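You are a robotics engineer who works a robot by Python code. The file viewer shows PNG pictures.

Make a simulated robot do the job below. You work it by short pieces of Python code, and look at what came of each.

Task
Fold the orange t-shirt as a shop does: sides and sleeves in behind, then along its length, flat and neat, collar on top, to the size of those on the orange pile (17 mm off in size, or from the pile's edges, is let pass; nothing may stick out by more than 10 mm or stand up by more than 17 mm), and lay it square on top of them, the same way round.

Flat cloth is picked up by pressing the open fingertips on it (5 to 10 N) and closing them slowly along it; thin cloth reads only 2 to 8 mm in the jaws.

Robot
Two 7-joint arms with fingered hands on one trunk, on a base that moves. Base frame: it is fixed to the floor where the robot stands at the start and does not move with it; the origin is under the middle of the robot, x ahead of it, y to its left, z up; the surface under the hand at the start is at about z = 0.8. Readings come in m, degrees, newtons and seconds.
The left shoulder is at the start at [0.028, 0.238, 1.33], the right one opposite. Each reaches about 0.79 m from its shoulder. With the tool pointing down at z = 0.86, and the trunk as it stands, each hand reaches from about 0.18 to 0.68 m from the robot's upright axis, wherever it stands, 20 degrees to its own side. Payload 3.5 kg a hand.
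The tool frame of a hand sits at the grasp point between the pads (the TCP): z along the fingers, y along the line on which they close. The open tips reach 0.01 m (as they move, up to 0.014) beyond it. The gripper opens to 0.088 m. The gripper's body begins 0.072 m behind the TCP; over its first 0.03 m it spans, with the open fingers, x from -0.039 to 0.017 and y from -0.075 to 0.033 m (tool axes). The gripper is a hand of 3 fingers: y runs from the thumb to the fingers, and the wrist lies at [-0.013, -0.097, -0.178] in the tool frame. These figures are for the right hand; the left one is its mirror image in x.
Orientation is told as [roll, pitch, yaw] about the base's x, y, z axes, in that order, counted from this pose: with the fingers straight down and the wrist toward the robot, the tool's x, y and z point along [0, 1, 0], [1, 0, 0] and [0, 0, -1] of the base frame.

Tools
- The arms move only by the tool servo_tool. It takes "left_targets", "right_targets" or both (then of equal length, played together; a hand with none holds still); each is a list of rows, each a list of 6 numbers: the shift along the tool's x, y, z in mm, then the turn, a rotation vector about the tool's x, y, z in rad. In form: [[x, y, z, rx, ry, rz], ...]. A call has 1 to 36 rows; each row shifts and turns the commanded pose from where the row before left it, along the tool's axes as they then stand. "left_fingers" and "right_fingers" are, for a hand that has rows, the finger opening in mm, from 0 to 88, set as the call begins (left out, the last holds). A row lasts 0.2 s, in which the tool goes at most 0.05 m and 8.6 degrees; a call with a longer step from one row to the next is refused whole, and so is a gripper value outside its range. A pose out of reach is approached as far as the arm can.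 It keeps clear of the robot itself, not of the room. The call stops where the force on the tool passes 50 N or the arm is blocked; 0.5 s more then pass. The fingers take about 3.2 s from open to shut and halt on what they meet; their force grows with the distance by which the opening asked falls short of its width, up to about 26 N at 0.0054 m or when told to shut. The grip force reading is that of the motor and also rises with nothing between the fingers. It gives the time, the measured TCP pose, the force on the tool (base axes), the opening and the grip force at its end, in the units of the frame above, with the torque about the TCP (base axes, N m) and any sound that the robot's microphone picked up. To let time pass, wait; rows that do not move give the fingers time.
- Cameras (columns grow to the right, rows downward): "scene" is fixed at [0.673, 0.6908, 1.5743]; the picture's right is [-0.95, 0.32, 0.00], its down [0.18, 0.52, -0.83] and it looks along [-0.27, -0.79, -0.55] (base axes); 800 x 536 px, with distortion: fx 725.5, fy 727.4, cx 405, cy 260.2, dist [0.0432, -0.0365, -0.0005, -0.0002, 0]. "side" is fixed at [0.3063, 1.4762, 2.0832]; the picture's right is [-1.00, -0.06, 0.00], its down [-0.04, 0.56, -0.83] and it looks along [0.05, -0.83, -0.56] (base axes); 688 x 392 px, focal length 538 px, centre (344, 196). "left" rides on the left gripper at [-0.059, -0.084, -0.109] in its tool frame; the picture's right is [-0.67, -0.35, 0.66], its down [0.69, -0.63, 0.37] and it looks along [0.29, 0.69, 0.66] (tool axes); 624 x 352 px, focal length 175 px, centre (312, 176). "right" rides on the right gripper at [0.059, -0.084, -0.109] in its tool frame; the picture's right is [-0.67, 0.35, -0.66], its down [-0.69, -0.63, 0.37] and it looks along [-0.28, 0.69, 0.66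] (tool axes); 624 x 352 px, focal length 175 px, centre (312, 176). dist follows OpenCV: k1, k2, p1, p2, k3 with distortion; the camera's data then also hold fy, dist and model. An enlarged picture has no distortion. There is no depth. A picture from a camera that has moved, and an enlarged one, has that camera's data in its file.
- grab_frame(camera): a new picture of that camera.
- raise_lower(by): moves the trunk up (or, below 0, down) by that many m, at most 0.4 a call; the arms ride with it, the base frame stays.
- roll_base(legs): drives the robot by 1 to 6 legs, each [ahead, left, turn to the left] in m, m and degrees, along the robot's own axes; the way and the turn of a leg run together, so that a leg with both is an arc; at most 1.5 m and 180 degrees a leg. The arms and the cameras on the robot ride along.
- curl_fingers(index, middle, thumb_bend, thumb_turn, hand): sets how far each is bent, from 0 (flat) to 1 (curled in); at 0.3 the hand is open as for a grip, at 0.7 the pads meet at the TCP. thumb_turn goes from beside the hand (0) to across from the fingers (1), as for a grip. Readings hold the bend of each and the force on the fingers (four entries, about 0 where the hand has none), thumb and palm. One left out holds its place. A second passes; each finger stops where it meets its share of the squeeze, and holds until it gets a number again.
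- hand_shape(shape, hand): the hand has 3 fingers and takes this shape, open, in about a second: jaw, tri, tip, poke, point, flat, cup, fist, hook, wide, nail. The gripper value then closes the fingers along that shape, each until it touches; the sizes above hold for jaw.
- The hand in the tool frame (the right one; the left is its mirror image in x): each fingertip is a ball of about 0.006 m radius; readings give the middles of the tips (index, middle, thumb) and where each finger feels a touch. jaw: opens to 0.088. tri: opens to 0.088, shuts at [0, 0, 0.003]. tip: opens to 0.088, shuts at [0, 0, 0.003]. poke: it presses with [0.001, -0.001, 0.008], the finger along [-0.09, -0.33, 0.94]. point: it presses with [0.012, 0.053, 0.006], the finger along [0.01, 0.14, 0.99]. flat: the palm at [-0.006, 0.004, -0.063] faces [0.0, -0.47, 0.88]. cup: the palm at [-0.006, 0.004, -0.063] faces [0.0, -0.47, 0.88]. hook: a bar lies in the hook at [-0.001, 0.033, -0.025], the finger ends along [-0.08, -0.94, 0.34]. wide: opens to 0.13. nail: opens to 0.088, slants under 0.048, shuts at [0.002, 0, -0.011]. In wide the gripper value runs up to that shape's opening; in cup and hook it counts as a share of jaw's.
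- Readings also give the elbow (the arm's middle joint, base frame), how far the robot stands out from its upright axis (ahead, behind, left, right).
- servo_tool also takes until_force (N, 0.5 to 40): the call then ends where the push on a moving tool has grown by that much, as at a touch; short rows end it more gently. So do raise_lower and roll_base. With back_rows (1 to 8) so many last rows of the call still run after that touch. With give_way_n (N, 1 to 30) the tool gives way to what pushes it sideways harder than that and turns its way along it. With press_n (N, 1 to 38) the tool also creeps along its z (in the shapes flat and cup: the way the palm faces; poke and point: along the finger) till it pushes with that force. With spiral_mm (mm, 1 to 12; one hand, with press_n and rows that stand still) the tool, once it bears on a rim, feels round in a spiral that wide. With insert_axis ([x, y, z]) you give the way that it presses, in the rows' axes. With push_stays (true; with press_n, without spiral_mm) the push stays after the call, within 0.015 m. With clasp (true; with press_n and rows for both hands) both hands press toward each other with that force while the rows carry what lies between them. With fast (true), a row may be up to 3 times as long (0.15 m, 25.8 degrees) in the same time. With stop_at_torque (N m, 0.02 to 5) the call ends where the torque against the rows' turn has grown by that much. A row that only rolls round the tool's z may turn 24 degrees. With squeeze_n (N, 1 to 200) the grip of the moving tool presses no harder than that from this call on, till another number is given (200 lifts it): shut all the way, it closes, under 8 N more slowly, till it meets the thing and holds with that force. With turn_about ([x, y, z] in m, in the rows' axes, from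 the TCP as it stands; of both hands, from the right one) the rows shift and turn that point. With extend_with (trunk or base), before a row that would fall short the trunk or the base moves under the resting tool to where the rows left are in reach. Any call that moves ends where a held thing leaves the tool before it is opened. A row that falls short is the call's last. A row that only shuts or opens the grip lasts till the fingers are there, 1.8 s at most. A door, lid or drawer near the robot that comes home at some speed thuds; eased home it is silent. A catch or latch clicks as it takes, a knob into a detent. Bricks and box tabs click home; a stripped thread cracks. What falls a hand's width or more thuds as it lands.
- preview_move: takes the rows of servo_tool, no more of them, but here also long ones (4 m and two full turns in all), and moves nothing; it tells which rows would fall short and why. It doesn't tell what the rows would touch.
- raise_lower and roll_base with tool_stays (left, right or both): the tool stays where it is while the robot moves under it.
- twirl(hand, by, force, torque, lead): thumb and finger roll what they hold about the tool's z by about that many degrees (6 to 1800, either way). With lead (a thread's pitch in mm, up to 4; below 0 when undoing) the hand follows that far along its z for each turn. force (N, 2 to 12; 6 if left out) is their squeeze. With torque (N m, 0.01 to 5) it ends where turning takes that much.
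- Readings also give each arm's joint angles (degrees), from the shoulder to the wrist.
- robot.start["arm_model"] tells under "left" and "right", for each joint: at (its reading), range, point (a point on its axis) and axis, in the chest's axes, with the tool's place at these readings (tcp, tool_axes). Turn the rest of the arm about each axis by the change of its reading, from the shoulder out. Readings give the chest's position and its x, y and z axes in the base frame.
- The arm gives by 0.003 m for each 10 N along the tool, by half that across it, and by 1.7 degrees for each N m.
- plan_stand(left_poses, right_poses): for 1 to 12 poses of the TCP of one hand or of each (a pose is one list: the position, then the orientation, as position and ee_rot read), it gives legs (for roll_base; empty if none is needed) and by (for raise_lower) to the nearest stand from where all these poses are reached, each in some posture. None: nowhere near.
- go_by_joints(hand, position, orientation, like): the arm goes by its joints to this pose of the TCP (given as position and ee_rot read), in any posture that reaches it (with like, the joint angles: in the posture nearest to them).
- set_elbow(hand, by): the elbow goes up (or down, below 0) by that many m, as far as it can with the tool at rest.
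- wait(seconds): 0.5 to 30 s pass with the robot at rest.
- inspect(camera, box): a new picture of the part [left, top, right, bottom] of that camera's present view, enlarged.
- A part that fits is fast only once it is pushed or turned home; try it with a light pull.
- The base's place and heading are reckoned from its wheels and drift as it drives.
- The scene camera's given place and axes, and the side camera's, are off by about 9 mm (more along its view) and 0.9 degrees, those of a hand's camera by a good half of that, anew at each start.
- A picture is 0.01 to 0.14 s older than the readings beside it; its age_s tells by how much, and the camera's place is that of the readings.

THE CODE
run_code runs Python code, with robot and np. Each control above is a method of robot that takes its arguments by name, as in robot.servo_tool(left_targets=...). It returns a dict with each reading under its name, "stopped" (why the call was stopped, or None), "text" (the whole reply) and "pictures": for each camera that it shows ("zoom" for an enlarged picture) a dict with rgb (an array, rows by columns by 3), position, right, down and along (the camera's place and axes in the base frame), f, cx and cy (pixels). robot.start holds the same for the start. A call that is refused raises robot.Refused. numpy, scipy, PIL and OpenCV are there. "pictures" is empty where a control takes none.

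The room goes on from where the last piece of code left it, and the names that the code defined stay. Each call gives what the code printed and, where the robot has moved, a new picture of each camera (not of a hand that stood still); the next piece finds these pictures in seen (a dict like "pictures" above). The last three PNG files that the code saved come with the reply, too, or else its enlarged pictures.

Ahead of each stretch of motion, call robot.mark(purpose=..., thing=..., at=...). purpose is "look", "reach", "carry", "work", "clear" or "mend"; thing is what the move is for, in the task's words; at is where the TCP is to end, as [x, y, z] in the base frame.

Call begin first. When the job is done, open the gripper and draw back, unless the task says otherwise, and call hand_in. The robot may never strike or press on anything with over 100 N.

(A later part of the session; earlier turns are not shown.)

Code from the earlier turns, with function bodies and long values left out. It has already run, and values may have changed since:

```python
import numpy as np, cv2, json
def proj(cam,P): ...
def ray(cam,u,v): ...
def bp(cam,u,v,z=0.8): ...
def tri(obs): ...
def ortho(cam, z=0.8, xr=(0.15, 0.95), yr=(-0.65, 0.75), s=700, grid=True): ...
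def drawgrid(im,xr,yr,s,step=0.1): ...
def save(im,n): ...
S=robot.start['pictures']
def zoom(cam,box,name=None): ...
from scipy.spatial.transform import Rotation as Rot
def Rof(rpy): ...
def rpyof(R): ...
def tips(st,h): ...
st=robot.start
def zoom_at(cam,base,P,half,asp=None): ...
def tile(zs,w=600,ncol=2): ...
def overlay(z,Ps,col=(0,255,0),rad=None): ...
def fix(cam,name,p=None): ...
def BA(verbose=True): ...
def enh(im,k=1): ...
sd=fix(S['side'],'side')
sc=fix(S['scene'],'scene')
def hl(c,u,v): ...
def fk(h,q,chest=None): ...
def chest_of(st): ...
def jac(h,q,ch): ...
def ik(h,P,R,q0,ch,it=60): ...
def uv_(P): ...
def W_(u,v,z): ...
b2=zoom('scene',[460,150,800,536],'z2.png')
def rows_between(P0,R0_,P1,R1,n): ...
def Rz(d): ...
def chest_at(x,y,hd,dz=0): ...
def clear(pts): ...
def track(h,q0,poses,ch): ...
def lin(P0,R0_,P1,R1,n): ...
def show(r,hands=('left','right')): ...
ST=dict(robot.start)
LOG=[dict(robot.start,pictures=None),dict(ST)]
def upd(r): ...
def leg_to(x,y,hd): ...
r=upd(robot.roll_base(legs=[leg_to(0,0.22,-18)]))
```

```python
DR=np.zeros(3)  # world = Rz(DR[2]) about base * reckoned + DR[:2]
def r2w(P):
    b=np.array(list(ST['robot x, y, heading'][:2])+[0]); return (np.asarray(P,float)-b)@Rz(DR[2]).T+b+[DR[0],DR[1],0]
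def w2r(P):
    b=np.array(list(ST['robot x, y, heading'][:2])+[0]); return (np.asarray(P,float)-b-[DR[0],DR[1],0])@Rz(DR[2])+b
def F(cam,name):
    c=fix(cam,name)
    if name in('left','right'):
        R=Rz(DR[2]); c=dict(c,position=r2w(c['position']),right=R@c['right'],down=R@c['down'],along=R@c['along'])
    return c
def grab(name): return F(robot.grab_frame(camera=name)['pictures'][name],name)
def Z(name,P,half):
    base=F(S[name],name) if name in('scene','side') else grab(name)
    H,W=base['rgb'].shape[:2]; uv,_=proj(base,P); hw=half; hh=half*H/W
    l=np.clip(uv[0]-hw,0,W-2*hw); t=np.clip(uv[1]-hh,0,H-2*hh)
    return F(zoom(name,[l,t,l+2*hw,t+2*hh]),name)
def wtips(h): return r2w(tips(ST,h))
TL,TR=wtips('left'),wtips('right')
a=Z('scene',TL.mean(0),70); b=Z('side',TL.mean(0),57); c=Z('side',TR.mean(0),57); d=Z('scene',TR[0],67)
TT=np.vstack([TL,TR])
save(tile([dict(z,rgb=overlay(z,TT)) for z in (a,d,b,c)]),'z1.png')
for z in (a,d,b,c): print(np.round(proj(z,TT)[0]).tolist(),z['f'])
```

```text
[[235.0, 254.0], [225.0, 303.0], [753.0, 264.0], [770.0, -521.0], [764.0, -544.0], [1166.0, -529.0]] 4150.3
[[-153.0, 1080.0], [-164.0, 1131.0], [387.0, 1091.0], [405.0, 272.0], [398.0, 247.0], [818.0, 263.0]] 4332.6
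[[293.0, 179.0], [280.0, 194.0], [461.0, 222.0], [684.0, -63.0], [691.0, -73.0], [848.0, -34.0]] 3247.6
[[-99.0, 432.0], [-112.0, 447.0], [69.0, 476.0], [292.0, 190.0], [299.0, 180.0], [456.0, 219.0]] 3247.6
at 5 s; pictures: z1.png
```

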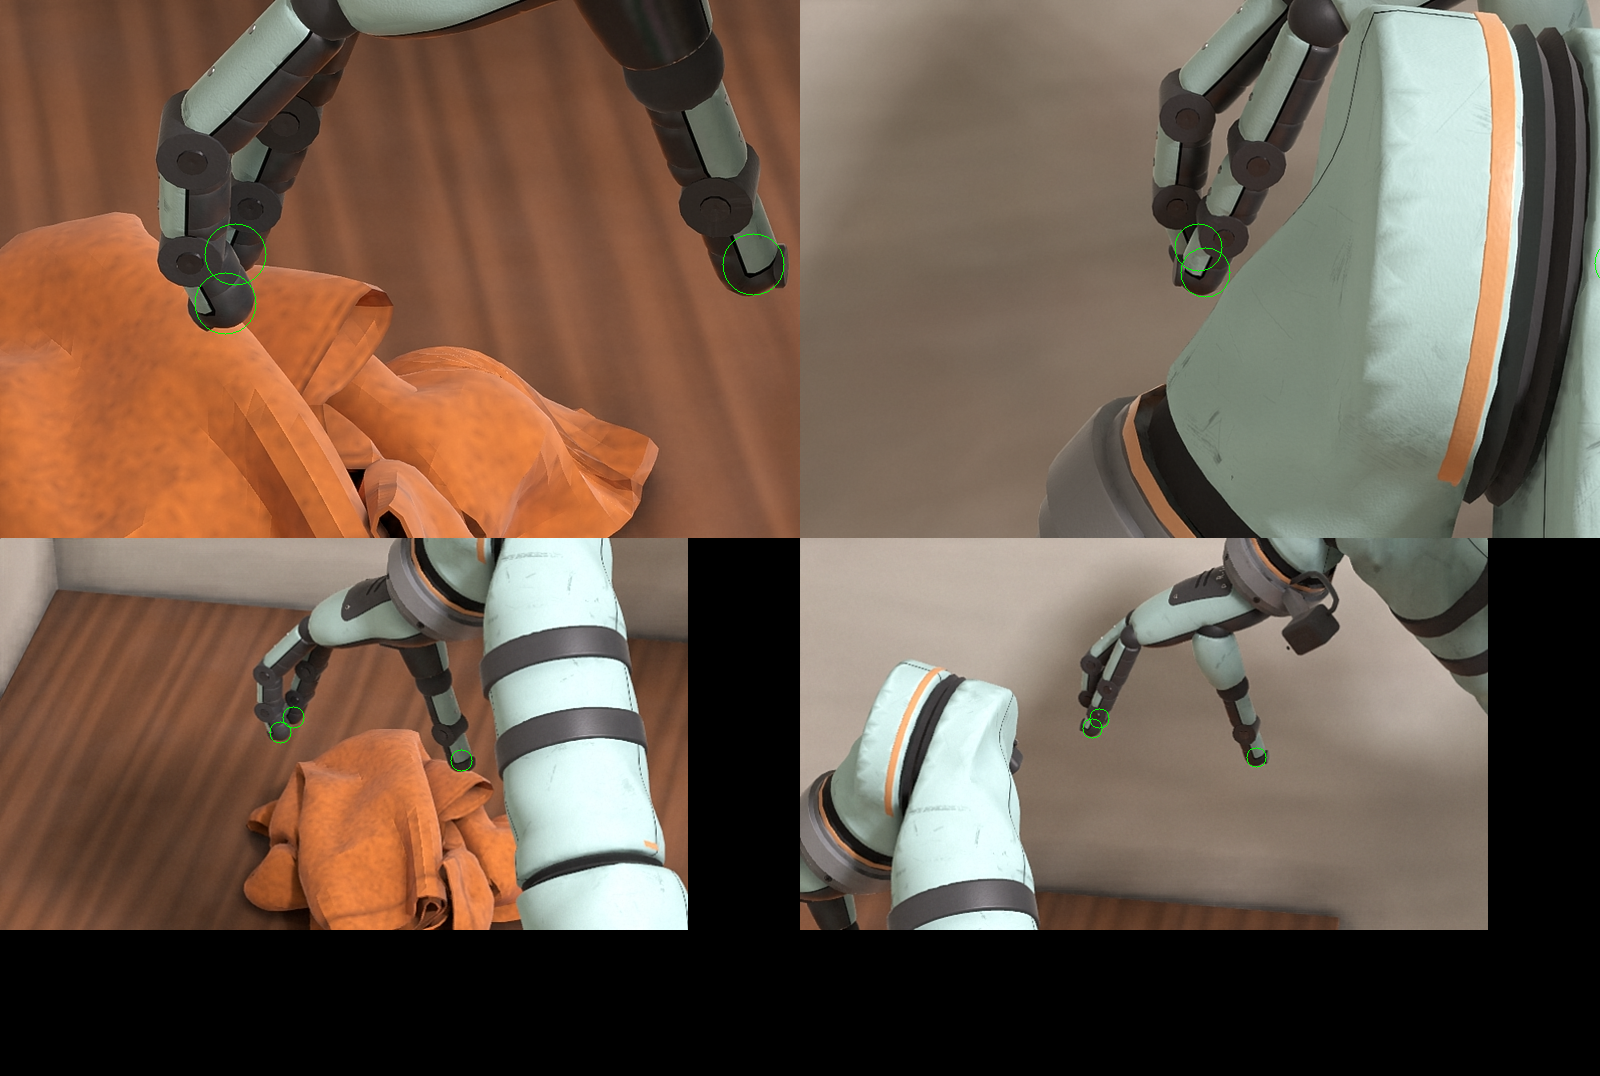

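```python
from scipy.interpolate import CubicSpline, PchipInterpolator
from scipy.spatial.transform import RotationSpline
def pose(h): return r2w(ST[h+'_position']), Rz(DR[2])@Rof(ST[h+'_ee_rot'])
def asR(o): 
    o=np.asarray(o,float); return o if o.shape==(3,3) else Rof(o)
def sample(wps,vmax=0.04,wmax=7.5,n=None,ease=True,start=None):
    # wps: {hand:[(P,ori),...]} same count per hand; returns {hand:[(P,R)]} including the start
    K=len(next(iter(wps.values()))); full={}
    for h,w in wps.items():
        s0=pose(h) if start is None else start[h]
        full[h]=[s0]+[(np.asarray(P,float),asR(o)) for P,o in w]
    seg=np.zeros(K)
    for h,w in full.items():
        for k in range(K):
            seg[k]=max(seg[k],np.linalg.norm(w[k+1][0]-w[k][0])/vmax,np.degrees(Rot.from_matrix(w[k][1].T@w[k+1][1]).magnitude())/wmax,1e-3)
    t=np.concatenate([[0],np.cumsum(seg)])
    N=n or max(1,int(np.ceil(t[-1]+(2 if ease else 0))))
    while True:
        wgt=np.ones(N)
        if ease and N>=3: wgt[0]=wgt[-1]=0.4
        if ease and N>=6: wgt[1]=wgt[-2]=0.75
        ts=np.concatenate([[0],np.cumsum(wgt)])/wgt.sum()*t[-1]; ts[-1]=t[-1]
        out={}; ok=True
        for h,w in full.items():
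            Ps=PchipInterpolator(t,np.array([p for p,_ in w]))(ts)
            Rs=[]
            for tt in ts:
                k=min(K-1,np.searchsorted(t,tt,side='right')-1); f=(tt-t[k])/(t[k+1]-t[k])
                Rs.append(w[k][1]@Rot.from_rotvec(f*Rot.from_matrix(w[k][1].T@w[k+1][1]).as_rotvec()).as_matrix())
            out[h]=list(zip(Ps,Rs))
            rw=np.array(torows(out[h]))
            if n is None and (np.linalg.norm(rw[:,:3],axis=1).max()>49 or np.degrees(np.linalg.norm(rw[:,3:],axis=1).max())>8.5): ok=False
        if ok: return out
        N+=1
def torows(ps):
    return [[float(x) for x in list(ps[k][1].T@(ps[k+1][0]-ps[k][0])*1000)+list(Rot.from_matrix(ps[k][1].T@ps[k+1][1]).as_rotvec())] for k in range(len(ps)-1)]
def chest_now():
    cp,cR=chest_of(ST); return r2w(cp),Rz(DR[2])@cR
def circle(pts):
    s,e,w=pts[1],pts[3],pts[5]; a=(w-s)/np.linalg.norm(w-s); c=s+a*((e-s)@a); r=np.linalg.norm(e-c)
    dn=np.array([0,0,-1.]); dn=dn-a*(dn@a); dn/=np.linalg.norm(dn); out=np.cross(a,dn)*-1
    sw=np.degrees(np.arctan2((e-c)@out,(e-c)@dn))
    return c,r,dn,out,sw
def check(ps,h,ch=None,q0=None,verbose=True):
    ch=ch or chest_now(); o=track(h,q0 if q0 is not None else ST[h+'_joint angles'],ps[1:],ch)
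    worst=[]
    for q,e,pts in o:
        c,r,dn,out,sw=circle(pts); A=np.radians(np.arange(-90,91,5))
        worst.append(min(uv_(c+r*(np.cos(A)[:,None]*dn+np.sin(A)[:,None]*out))[:,1].min(),uv_(pts[5:7])[:,1].min()))
    if verbose: print(h,'rows',len(o),'maxerr %.4f'%max(a[1] for a in o),'end q',o[-1][0].round(),'elbow',o[-1][2][3],'min elbow v %.3f'%min(uv_(a[2][3])[1] for a in o),'worst-case v %.3f'%min(worst),'swivel end %.0f'%circle(o[-1][2])[4])
    return o
def go(wps,fingers=None,dry=False,vmax=0.04,wmax=7.5,n=None,ease=True,hold=0,quiet=False,**kw):
    sp=sample(wps,vmax,wmax,n,ease); args={}
    for h,ps in sp.items():
        args[h+'_targets']=torows(ps)+[[0]*6]*hold
        if dry: check(ps,h)
    if dry:
        N=len(next(iter(args.values())))
        if N<=36: print(robot.preview_move(**args)['text'].split('\n')[0:3])
        else: print('too many rows',N)
        return sp
    for h,v in (fingers or {}).items(): args[h+'_fingers']=v
    r=upd(robot.servo_tool(**args,**kw))
    if not quiet: show(r,list(wps))
    return r
def swv(st_,h): 
    return circle(fk(h,st_[h+'_joint angles'],chest_of(st_))[2])[4]
print([(round(swv(s,'left')),round(swv(s,'right'))) for s in LOG])
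wp={'right':[([0.44,-0.08,1.03],[0,0,105])],'left':[([0.42,0.17,1.10],[0,0,-35])]}
sp=go(wp,dry=True)
```

```text
[(-42, 12), (-35, 29), (-35, 29)]
right rows 19 maxerr 0.0000 end q [  57.   19.  -12.   54.  128. -148.  -36.] elbow [ 0.196 -0.137  1.161] min elbow v 0.175 worst-case v 0.037 swivel end 29
left rows 19 maxerr 0.0001 end q [  37.   19.  -26.  126.   78. -143.   90.] elbow [0.314 0.438 1.076] min elbow v 0.763 worst-case v 0.494 swivel end -32
['every row is in reach', 'left fingertips at the last pose, as now bent (base frame): [[0.456, 0.136, 1.1], [0.465, 0.147, 1.099], [0.378, 0.197, 1.101]]', 'right fingertips at the last pose, as now bent (base frame): [[0.421, -0.036, 1.03], [0.435, -0.031, 1.029], [0.452, -0.13, 1.031]]']
at 5 s; pictures: scene, side
```

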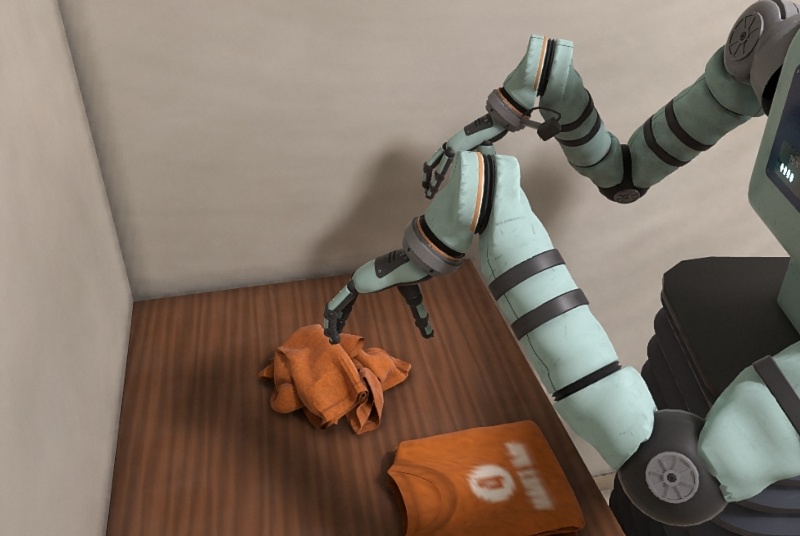

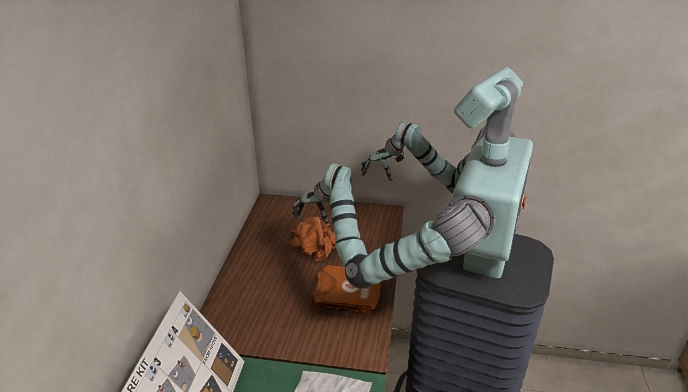

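```python
robot.mark(purpose='reach',thing='orange t-shirt, shoulder',at=[0.44,-0.08,0.81])
r=go(wp,fingers={'right':48}); print([(round(swv(ST,'left')),round(swv(ST,'right')))])
if r['stopped'] is None:
    r=upd(robot.raise_lower(by=-0.12)); show(r); print([(round(swv(ST,'left')),round(swv(ST,'right')))],ST['chest axes'])
```

```text
t 9.7 stopped None base [0.0017, 0.2193, -18.2] chest [-0.0164, 0.2273, 1.2928]
right [0.4393, -0.0816, 1.0319] [-0.1, -0.2, 105.1] F [-0.3, -0.1, 0.3] w 0.0478 g 0.0 ff [0.0, 0.0, 0.0, 0.0, 0.0, 0.0] q [56.8, 22.0, -18.2, 56.0, 130.5, -142.8, -37.6] el [0.191, -0.153, 1.165] el_v 0.21
left [0.4189, 0.1683, 1.102] [-0.1, -0.1, -35.0] F [0.9, -1.3, 0.6] w 0.0876 g 0.1 ff [0.0, 0.1, 0.0, 0.0, 0.1, 0.1] q [37.3, 19.0, -25.8, 127.2, 80.2, -144.7, 92.0] el [0.314, 0.436, 1.077] el_v 0.808
   left joints allow a turn about the tool's z of : [140.0, -10.0]
   right joints allow a turn about the tool's z of : [180.0, -60.0]
   stops so far : 1
[(-32, 35)]
t 11.8 stopped None base [0.0017, 0.2193, -18.2] chest [0.0107, 0.2182, 1.1708]
left [0.4183, 0.1687, 0.9836] [0.2, -0.2, -35.0] F [-0.1, -0.7, -0.1] w 0.0876 g 0.1 ff [0.1, 0.0, 0.0, 0.0, 0.0, 0.0] q [64.6, 49.2, -52.4, 134.9, 83.7, -115.4, 109.0] el [0.419, 0.504, 1.095] el_v 0.885
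right [0.4386, -0.0814, 0.9127] [-0.1, -0.1, 105.1] F [0.1, -0.4, 1.6] w 0.0478 g 0.1 ff [0.0, 0.0, 0.1, 0.0, 0.1, 0.0] q [62.3, 37.9, -39.5, 70.2, 139.0, -120.2, -44.2] el [0.191, -0.218, 1.063] el_v 0.146
   stops so far : 1
[(-73, 61)] [[0.9418, -0.3148, -0.118], [0.3171, 0.9484, 0.0002], [0.1118, -0.0376, 0.993]]
at 12 s; pictures: scene, right, left, side
```

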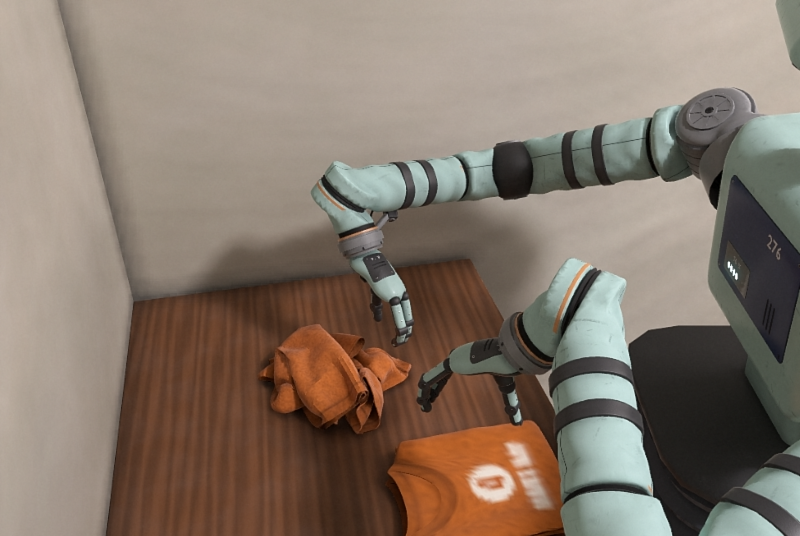

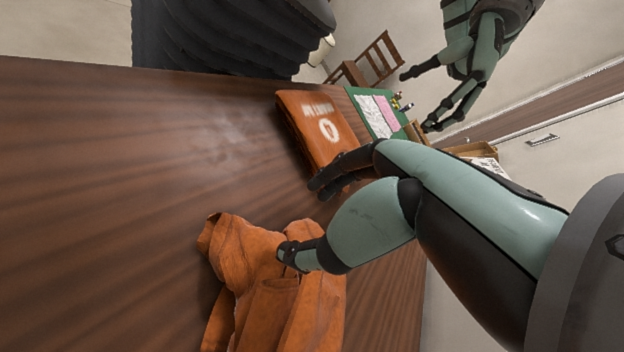

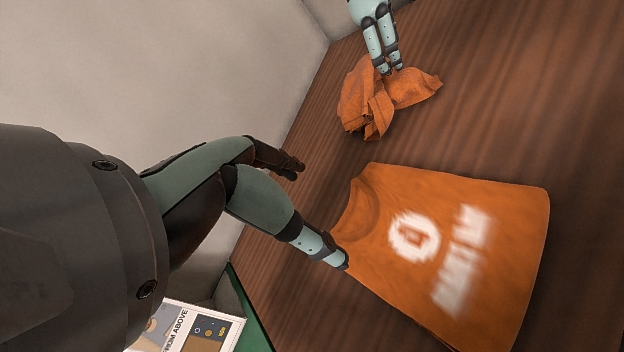

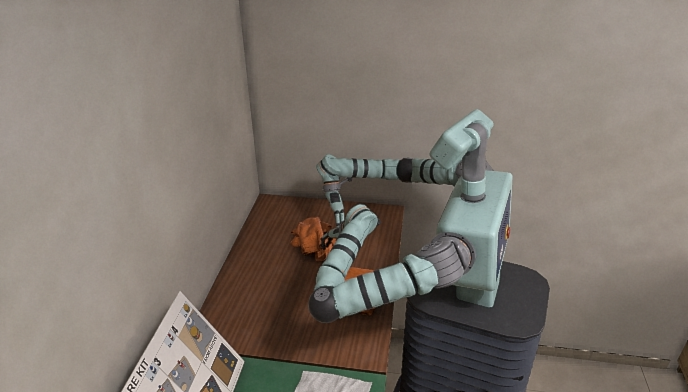

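```python
print(ST['right_fingertips'])
P=np.array([0.432,-0.088,0.808]); R=Rof([0,0,108])
land=P+np.array(ST['right_fingertips'])@R.T
print(land)
zs_=[Z('scene',P+[0,0,0.02],80),Z('left',P,52),Z('right',P,70),Z('side',P,57)]
save(tile([dict(z,rgb=overlay(z,land)) for z in zs_]),'z1.png')
```

```text
[[0.0052, 0.0304, 0.0032], [-0.0088, 0.0302, 0.0033], [0.0001, -0.0302, 0.0031]]
[[ 0.418 -0.061  0.805]
 [ 0.431 -0.057  0.805]
 [ 0.441 -0.117  0.805]]
at 12 s; pictures: z1.png
```

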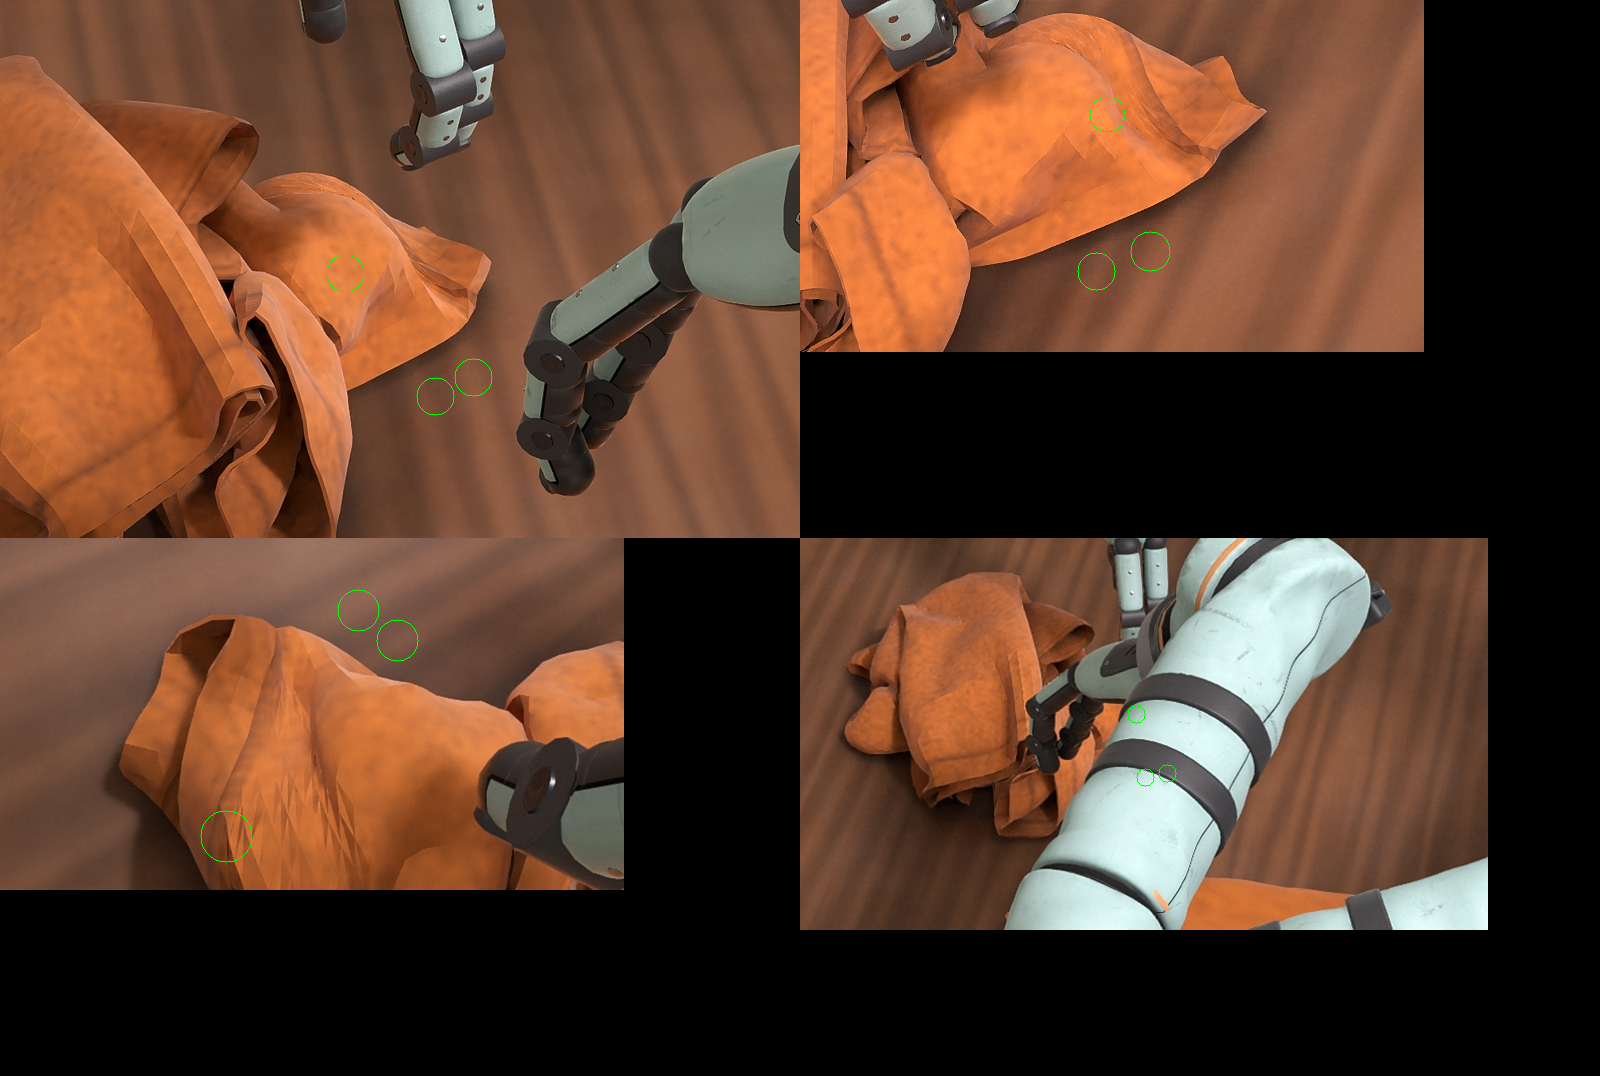

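```python
P=np.array([0.440,-0.084,0.83]); o=[0,0,108]
r=go({'right':[(P,o)]},fingers={'right':36},vmax=0.025)
r=go({'right':[(P*[1,1,0]+[0,0,0.803],o)]},n=9,ease=False,until_force=5)
print(wtips('right'))
zs_=[Z('scene',P,80),Z('left',P,52)]
save(tile(zs_),'z1.png')
```

```text
t 13.4 stopped None base [0.0017, 0.2193, -18.2] chest [0.0108, 0.2184, 1.1709]
right [0.4407, -0.0841, 0.8296] [0.1, 0.1, 107.7] F [1.0, -0.2, 0.9] w 0.0341 g 0.1 ff [0.0, 0.1, 0.0, 0.0, 0.0, 0.1] q [57.9, 30.7, -38.9, 58.8, 128.9, -117.5, -58.1] el [0.193, -0.189, 1.028] el_v 0.175
   right joints allow a turn about the tool's z of : [210.0, -160.0]
   stops so far : 1
t 15.4 stopped stopped in row 7 (right hand): the force on the tool changed by as much as was asked; the commanded pose now lies on the row's line, as far along as the tool got base [0.0017, 0.2193, -18.2] chest [0.0107, 0.2184, 1.1709]
right [0.4406, -0.0838, 0.8157] [0.0, 0.0, 108.0] F [-0.5, -0.8, 3.2] w 0.0343 g 0.0 ff [0.0, 0.0, 0.0, 0.0, 0.0, 0.1] q [57.4, 29.4, -38.6, 56.5, 127.1, -116.7, -60.8] el [0.194, -0.184, 1.023] el_v 0.18
   right joints allow a turn about the tool's z of : [200.0, -160.0]
   stops so far : 1
   stopped in row 7 (right hand) : the force on the tool changed by as much as was asked; the commanded pose now lies on the row's line, as far along as the tool got
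[[ 0.429 -0.064  0.812]
 [ 0.442 -0.059  0.812]
 [ 0.447 -0.108  0.813]]
at 16 s; pictures: scene, right, side, z1.png
```

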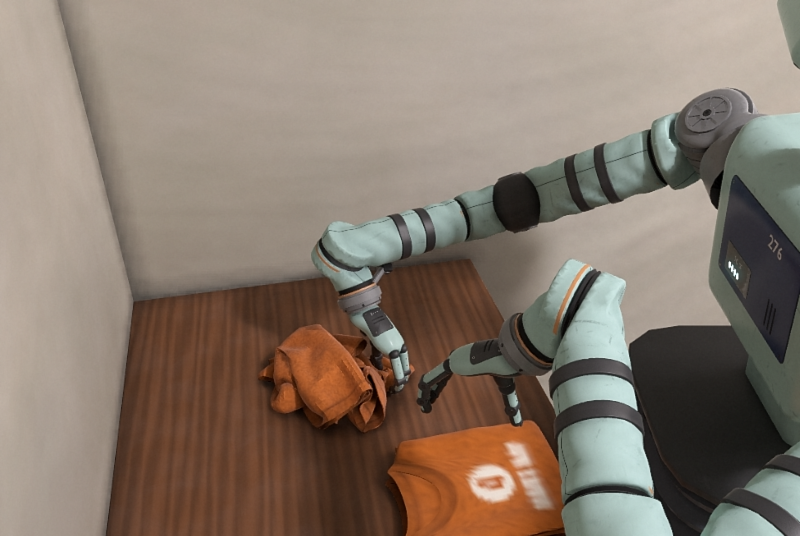

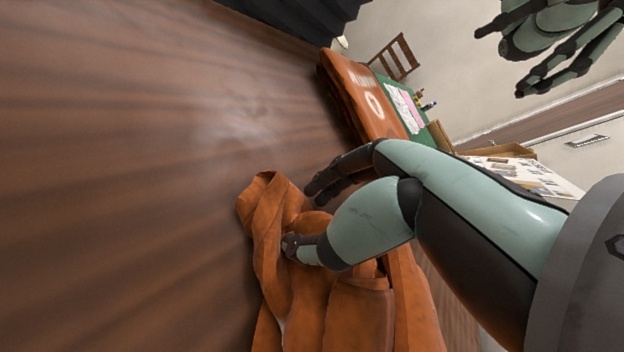

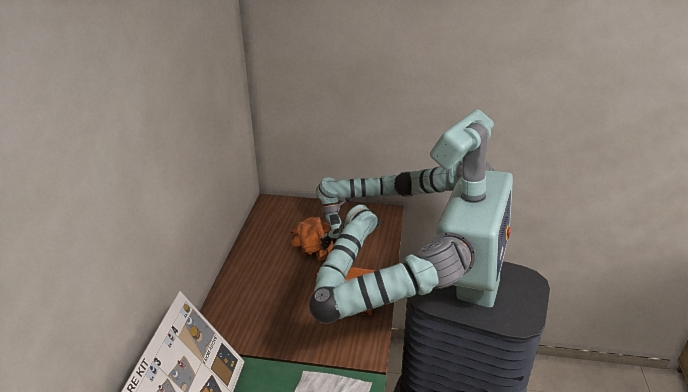

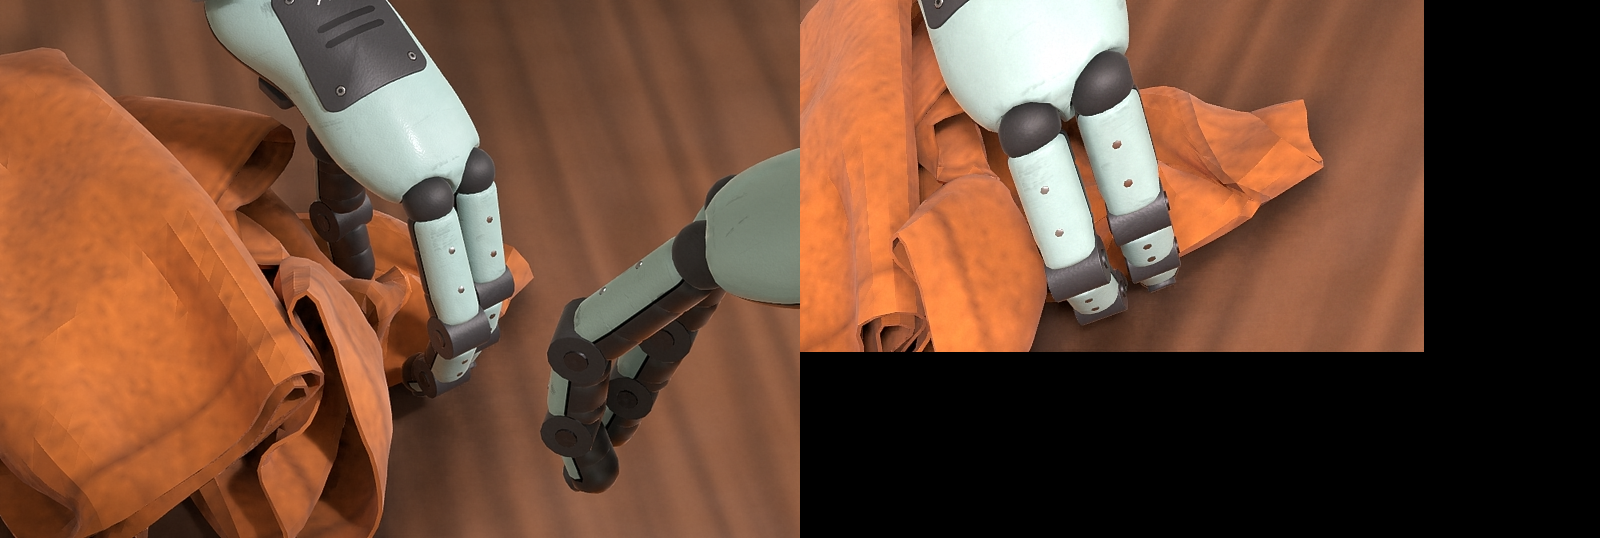

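```python
robot.mark(purpose='work',thing='orange t-shirt, pinch the shoulder',at=[0.44,-0.084,0.81])
r=upd(robot.servo_tool(right_targets=[[0]*6]*3,press_n=7)); show(r,['right'])
r=upd(robot.servo_tool(right_targets=[[0]*6]*8,right_fingers=0,press_n=7)); show(r,['right'])
print(wtips('right'))
zs_=[Z('scene',P,80),Z('left',P,52),Z('right',pose('right')[0],70)]
save(tile(zs_),'z1.png')
```

```text
t 16.4 stopped None base [0.0017, 0.2193, -18.2] chest [0.0098, 0.2189, 1.171]
right [0.4406, -0.0837, 0.815] [-0.1, 0.1, 107.9] F [-1.1, -1.1, 5.1] w 0.0346 g 0.1 ff [0.0, 0.0, 0.0, 0.0, 0.1, 0.0] q [57.4, 29.2, -38.6, 56.1, 126.9, -116.5, -61.1] el [0.194, -0.183, 1.023] el_v 0.181
   left_mean force : [0.61, 0.08, 1.77]
   right_mean force : [-0.56, -1.08, 4.42]
   right joints allow a turn about the tool's z of : [200.0, -160.0]
   stops so far : 1
t 19.9 stopped None base [0.0017, 0.2193, -18.2] chest [0.0099, 0.2188, 1.1709]
right [0.4401, -0.0839, 0.8142] [-0.2, 0.0, 108.0] F [0.5, -2.4, 6.9] w 0.0 g 26.3 ff [0.1, 0.0, 0.1, 0.0, 0.1, 0.0] q [57.2, 29.3, -38.5, 56.2, 126.8, -116.5, -61.2] el [0.193, -0.184, 1.022] el_v 0.18
   left_mean force : [0.66, 0.0, 1.88]
   right_mean force : [0.11, -2.34, 6.35]
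   right joints allow a turn about the tool's z of : [200.0, -160.0]
   stops so far : 1
[[ 0.437 -0.089  0.813]
 [ 0.449 -0.084  0.811]
 [ 0.445 -0.098  0.812]]
at 20 s; pictures: scene, right, side, z1.png
```

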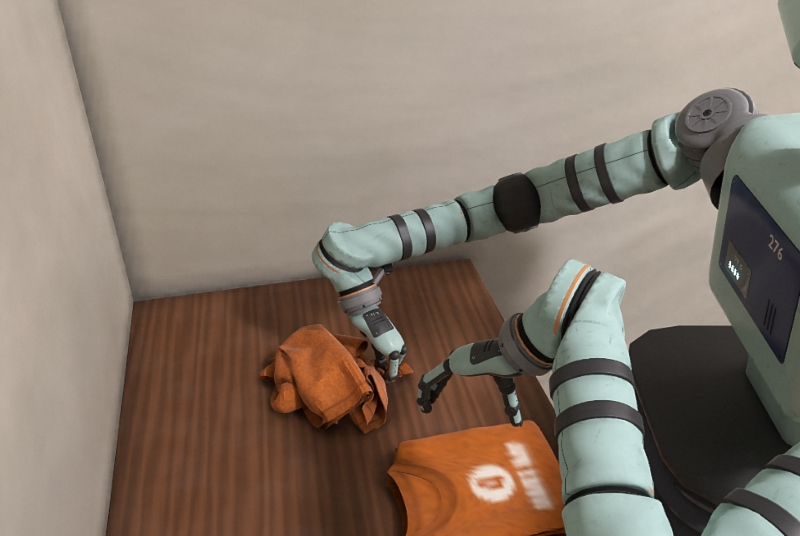

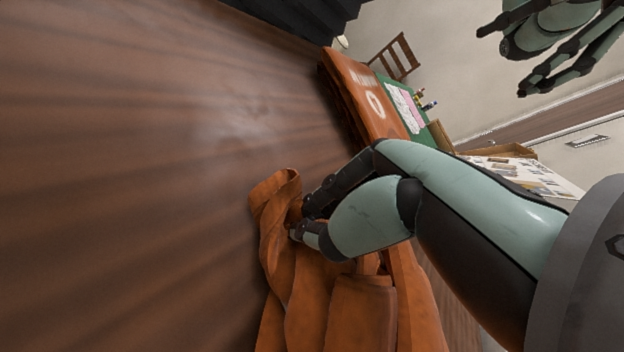

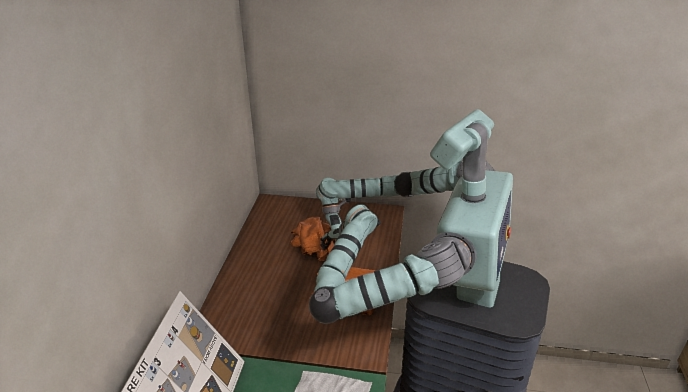

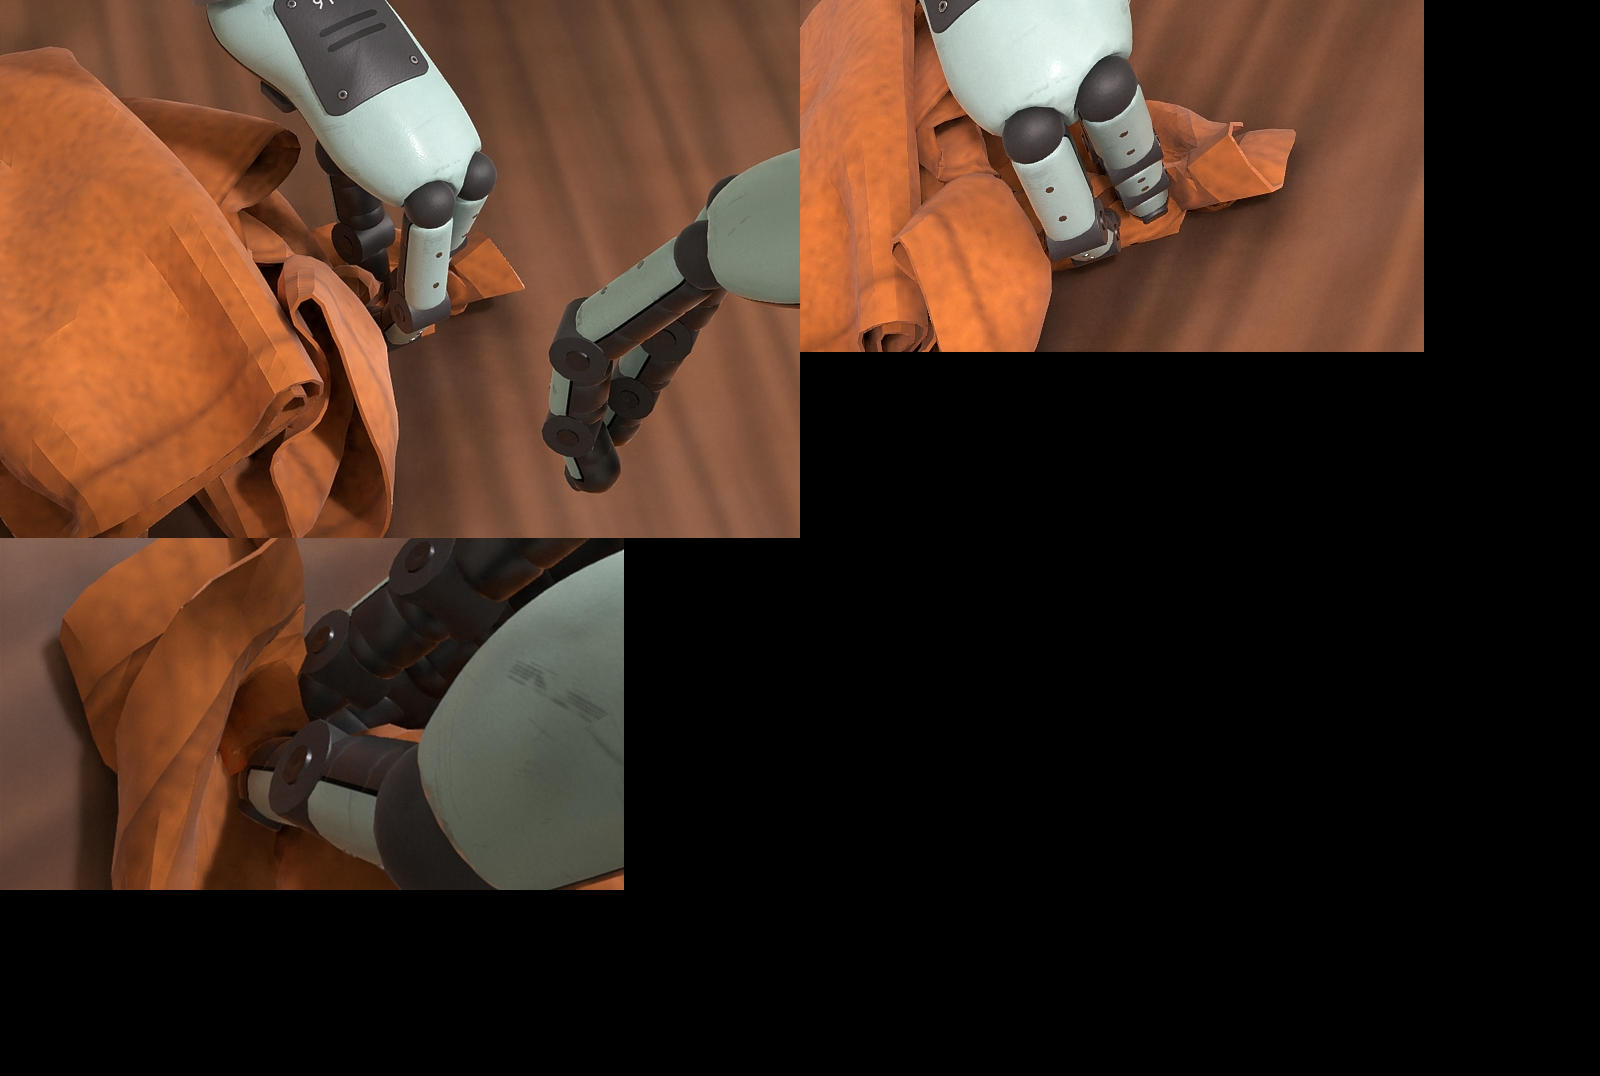

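```python
robot.mark(purpose='work',thing='orange t-shirt, lift by the shoulder',at=[0.43,-0.09,0.87])
r=go({'right':[([0.43,-0.09,0.87],[0,0,106])]},vmax=0.015)
print(wtips('right'))
P=pose('right')[0]
zs_=[Z('scene',P,80),Z('left',P,52),Z('right',P,70)]
save(tile(zs_),'z1.png')
```

```text
t 21.6 stopped None base [0.0017, 0.2193, -18.2] chest [0.0108, 0.2183, 1.1709]
right [0.4297, -0.0903, 0.8666] [0.4, -0.2, 106.1] F [-0.6, -0.7, 0.6] w 0.0 g 25.9 ff [0.0, 0.0, 0.0, 0.1, 0.1, 0.0] q [58.1, 36.2, -39.0, 67.4, 134.5, -119.0, -50.5] el [0.181, -0.212, 1.041] el_v 0.151
   right joints allow a turn about the tool's z of : [200.0, -170.0]
   stops so far : 1
[[ 0.425 -0.095  0.865]
 [ 0.439 -0.09   0.863]
 [ 0.434 -0.105  0.864]]
at 22 s; pictures: scene, right, side, z1.png
```

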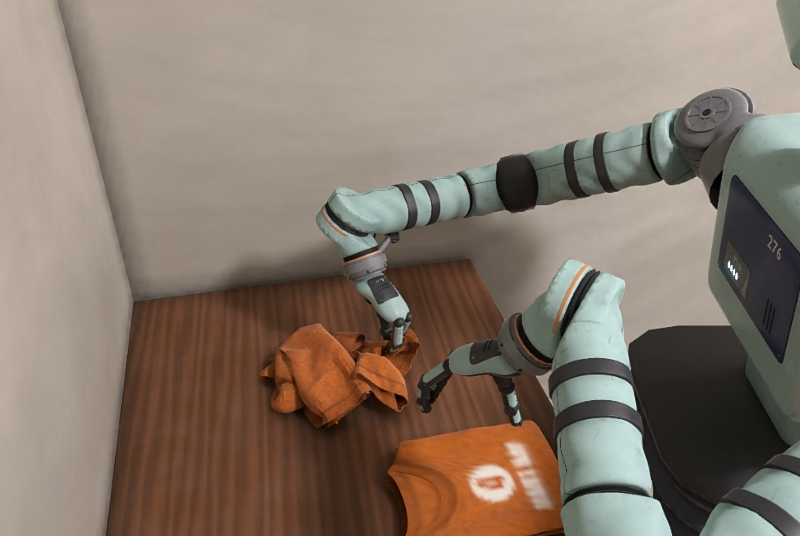

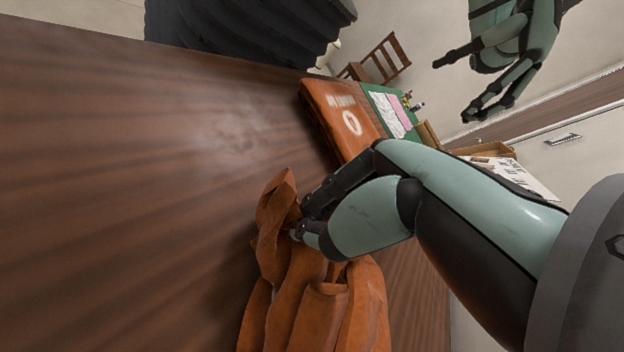

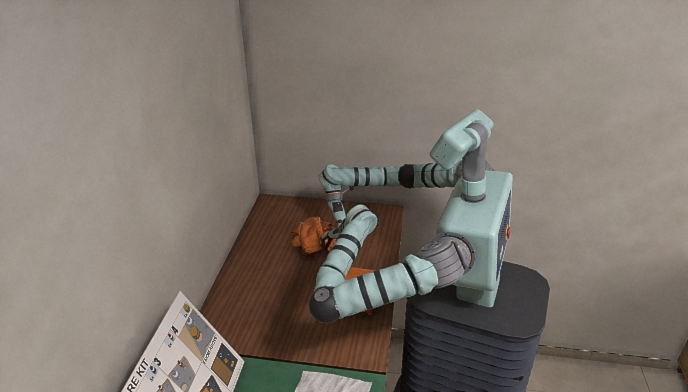

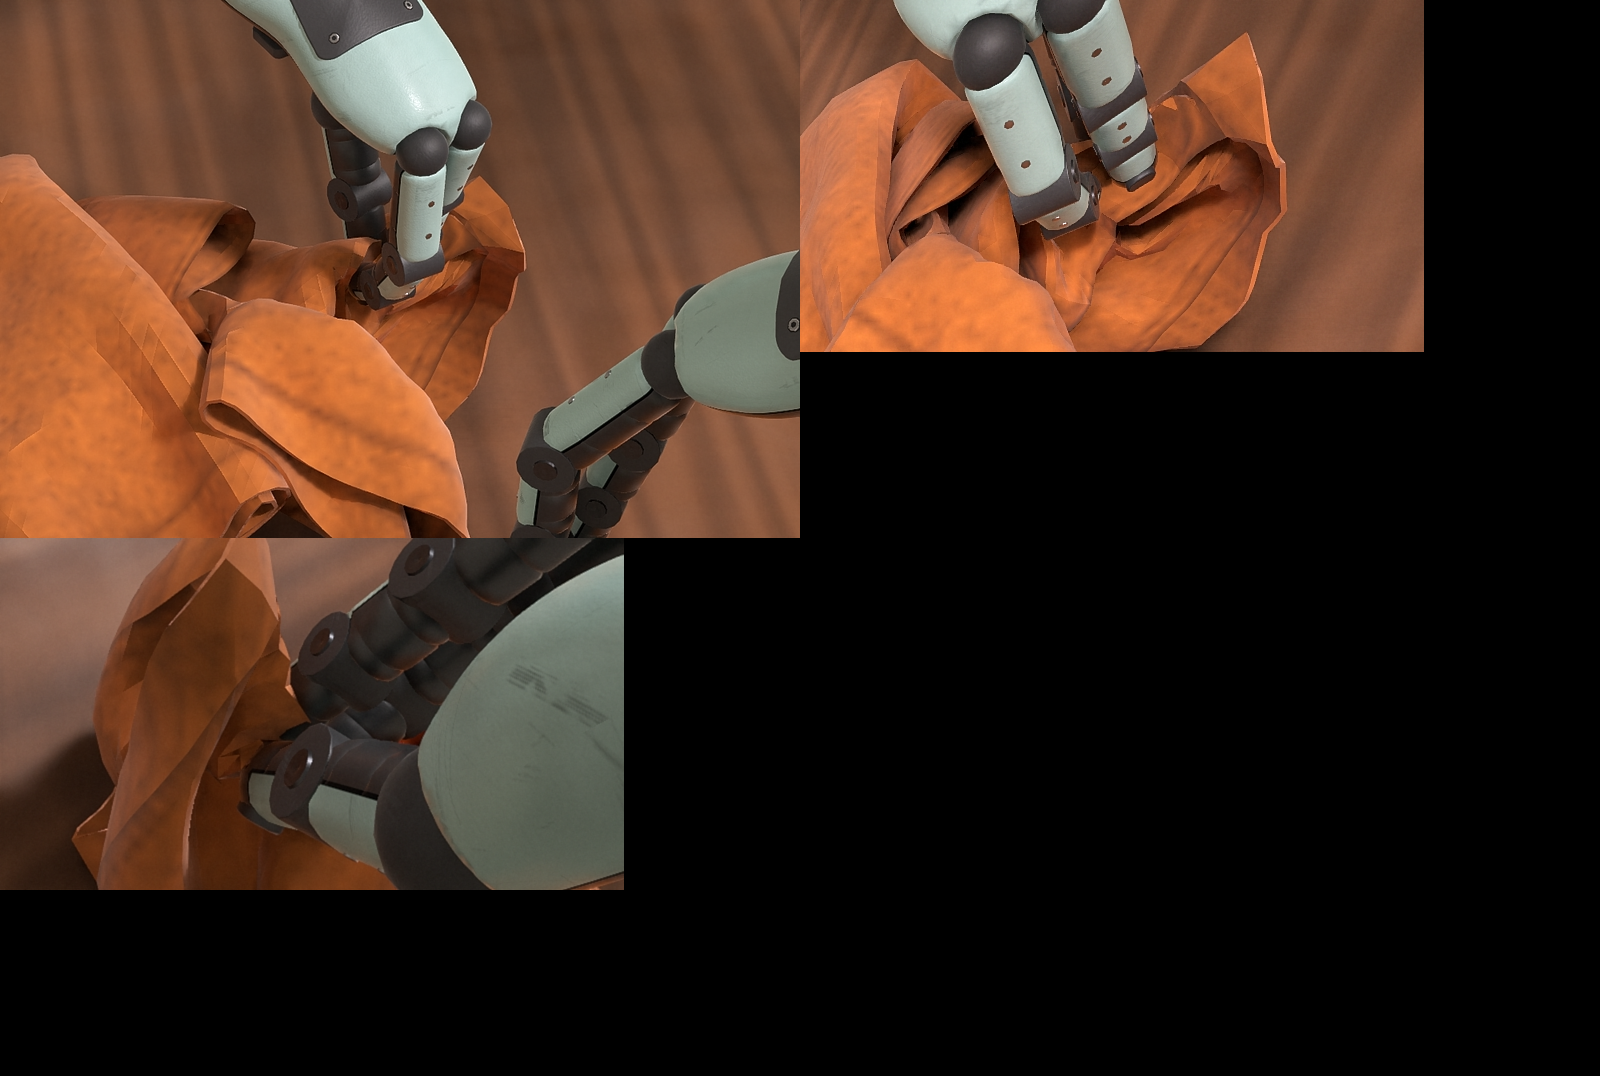

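```python
wp={'right':[([0.45,-0.10,1.02],[0,-5,85]),([0.49,-0.11,1.20],[0,-30,35]),([0.52,-0.12,1.34],[0,-55,-5])]}
sp=go(wp,dry=True,vmax=0.035)
o=check(sp['right'],'right')
for q,e,pts in o[::2]: print(q.round(),pts[3],round(uv_(pts[3])[1],3),round(circle(pts)[4]))
```

```text
right rows 21 maxerr 0.0002 end q [ 77.  57. -24. 110.  53. -75.  68.] elbow [ 0.163 -0.273  1.18 ] min elbow v 0.063 worst-case v 0.049 swivel end 60
['every row is in reach', 'right fingertips at the last pose, as now bent (base frame): [[0.518, -0.115, 1.337], [0.518, -0.129, 1.338], [0.51, -0.119, 1.327]]']
right rows 21 maxerr 0.0002 end q [ 77.  57. -24. 110.  53. -75.  68.] elbow [ 0.163 -0.273  1.18 ] min elbow v 0.063 worst-case v 0.049 swivel end 60
[  59.   37.  -39.   68.  136. -119.  -49.] [ 0.183 -0.216  1.046] 0.147 60
[  62.   42.  -37.   72.  141. -117.  -39.] [ 0.181 -0.233  1.072] 0.129 61
[  66.   46.  -36.   75.  144. -113.  -30.] [ 0.18  -0.247  1.101] 0.116 62
[  67.   50.  -31.   79.  142. -105.  -23.] [ 0.168 -0.26   1.115] 0.102 60
[ 66.  53. -26.  84. 136. -94. -16.] [ 0.154 -0.272  1.122] 0.089 58
[ 65.  56. -23.  90. 128. -82.  -7.] [ 0.141 -0.281  1.129] 0.078 57
[ 65.  59. -21.  95. 117. -72.   5.] [ 0.131 -0.289  1.14 ] 0.07 58
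[ 67.  62. -22. 101. 100. -62.  20.] [ 0.123 -0.294  1.155] 0.064 60
[ 70.  63. -23. 107.  79. -61.  40.] [ 0.126 -0.294  1.168] 0.064 62
[ 74.  60. -24. 109.  61. -68.  60.] [ 0.146 -0.283  1.176] 0.076 61
[ 77.  57. -24. 110.  53. -75.  68.] [ 0.163 -0.273  1.18 ] 0.089 60
at 22 s; pictures: scene, side
```

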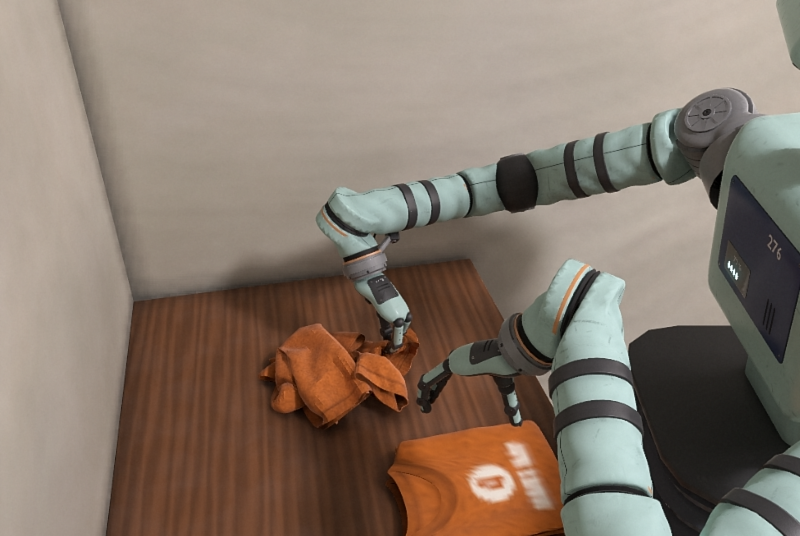

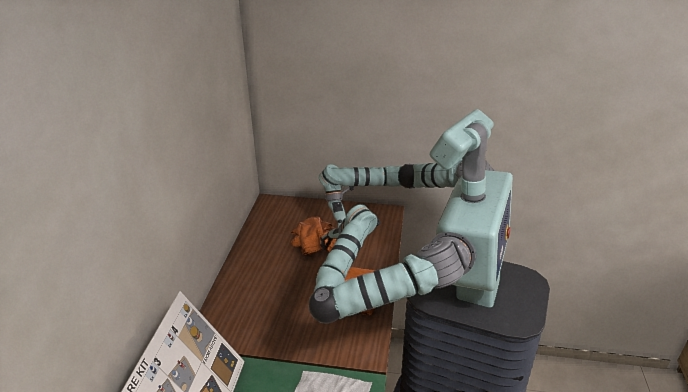

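```python
def reswivel(h,q0,ch,dz):
    P,R,pts,_=fk(h,q0,ch); z1=pts[3][2]+dz; q=np.array(q0,float)
    for k in range(400):
        J,tcp,Rt,pts=jac(h,q,ch); n=np.linalg.svd(J)[2][-1]
        if abs(pts[3][2]-z1)<0.002: break
        d=fk(h,q+n*0.5,ch)[2][3][2]-pts[3][2]; q=q+n*np.sign(d*(z1-pts[3][2]))*0.7
        q,e,_=ik(h,P,R,q,ch)
    return q
ch=chest_now()
for dz in (-0.06,-0.085,-0.1):
    q=reswivel('right',ST['right_joint angles'],ch,dz); print(dz,q.round(),round(circle(fk('right',q,ch)[2])[4]),fk('right',q,ch)[2][3])
    o=check(sp['right'],'right',q0=q)
    print('   q6 min',min(a[0][5] for a in o),'q5 max',max(a[0][4] for a in o))
```

```text
-0.06 [  51.   17.   -4.   67.  134. -164.  -22.] 20 [ 0.191 -0.139  0.983]
right rows 21 maxerr 0.0000 end q [ 73.  13.  13. 109.  43. -99.  33.] elbow [ 0.261 -0.117  1.081] min elbow v 0.173 worst-case v 0.049 swivel end 4
   q6 min -162.0 q5 max 141.9115584319457
-0.085 [  51.   15.   -2.   67.  137. -170.  -17.] 18 [ 0.192 -0.134  0.981]
right rows 21 maxerr 0.0000 end q [ 73.  13.  13. 109.  43. -99.  33.] elbow [ 0.261 -0.117  1.081] min elbow v 0.173 worst-case v 0.049 swivel end 4
   q6 min -162.0 q5 max 141.91156020450615
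-0.1 [  51.   15.   -2.   67.  137. -170.  -17.] 18 [ 0.192 -0.134  0.981]
right rows 21 maxerr 0.0000 end q [ 73.  13.  13. 109.  43. -99.  33.] elbow [ 0.261 -0.117  1.081] min elbow v 0.173 worst-case v 0.049 swivel end 4
   q6 min -162.0 q5 max 141.91156020450615
at 22 s; pictures: none, as the robot has not moved
```

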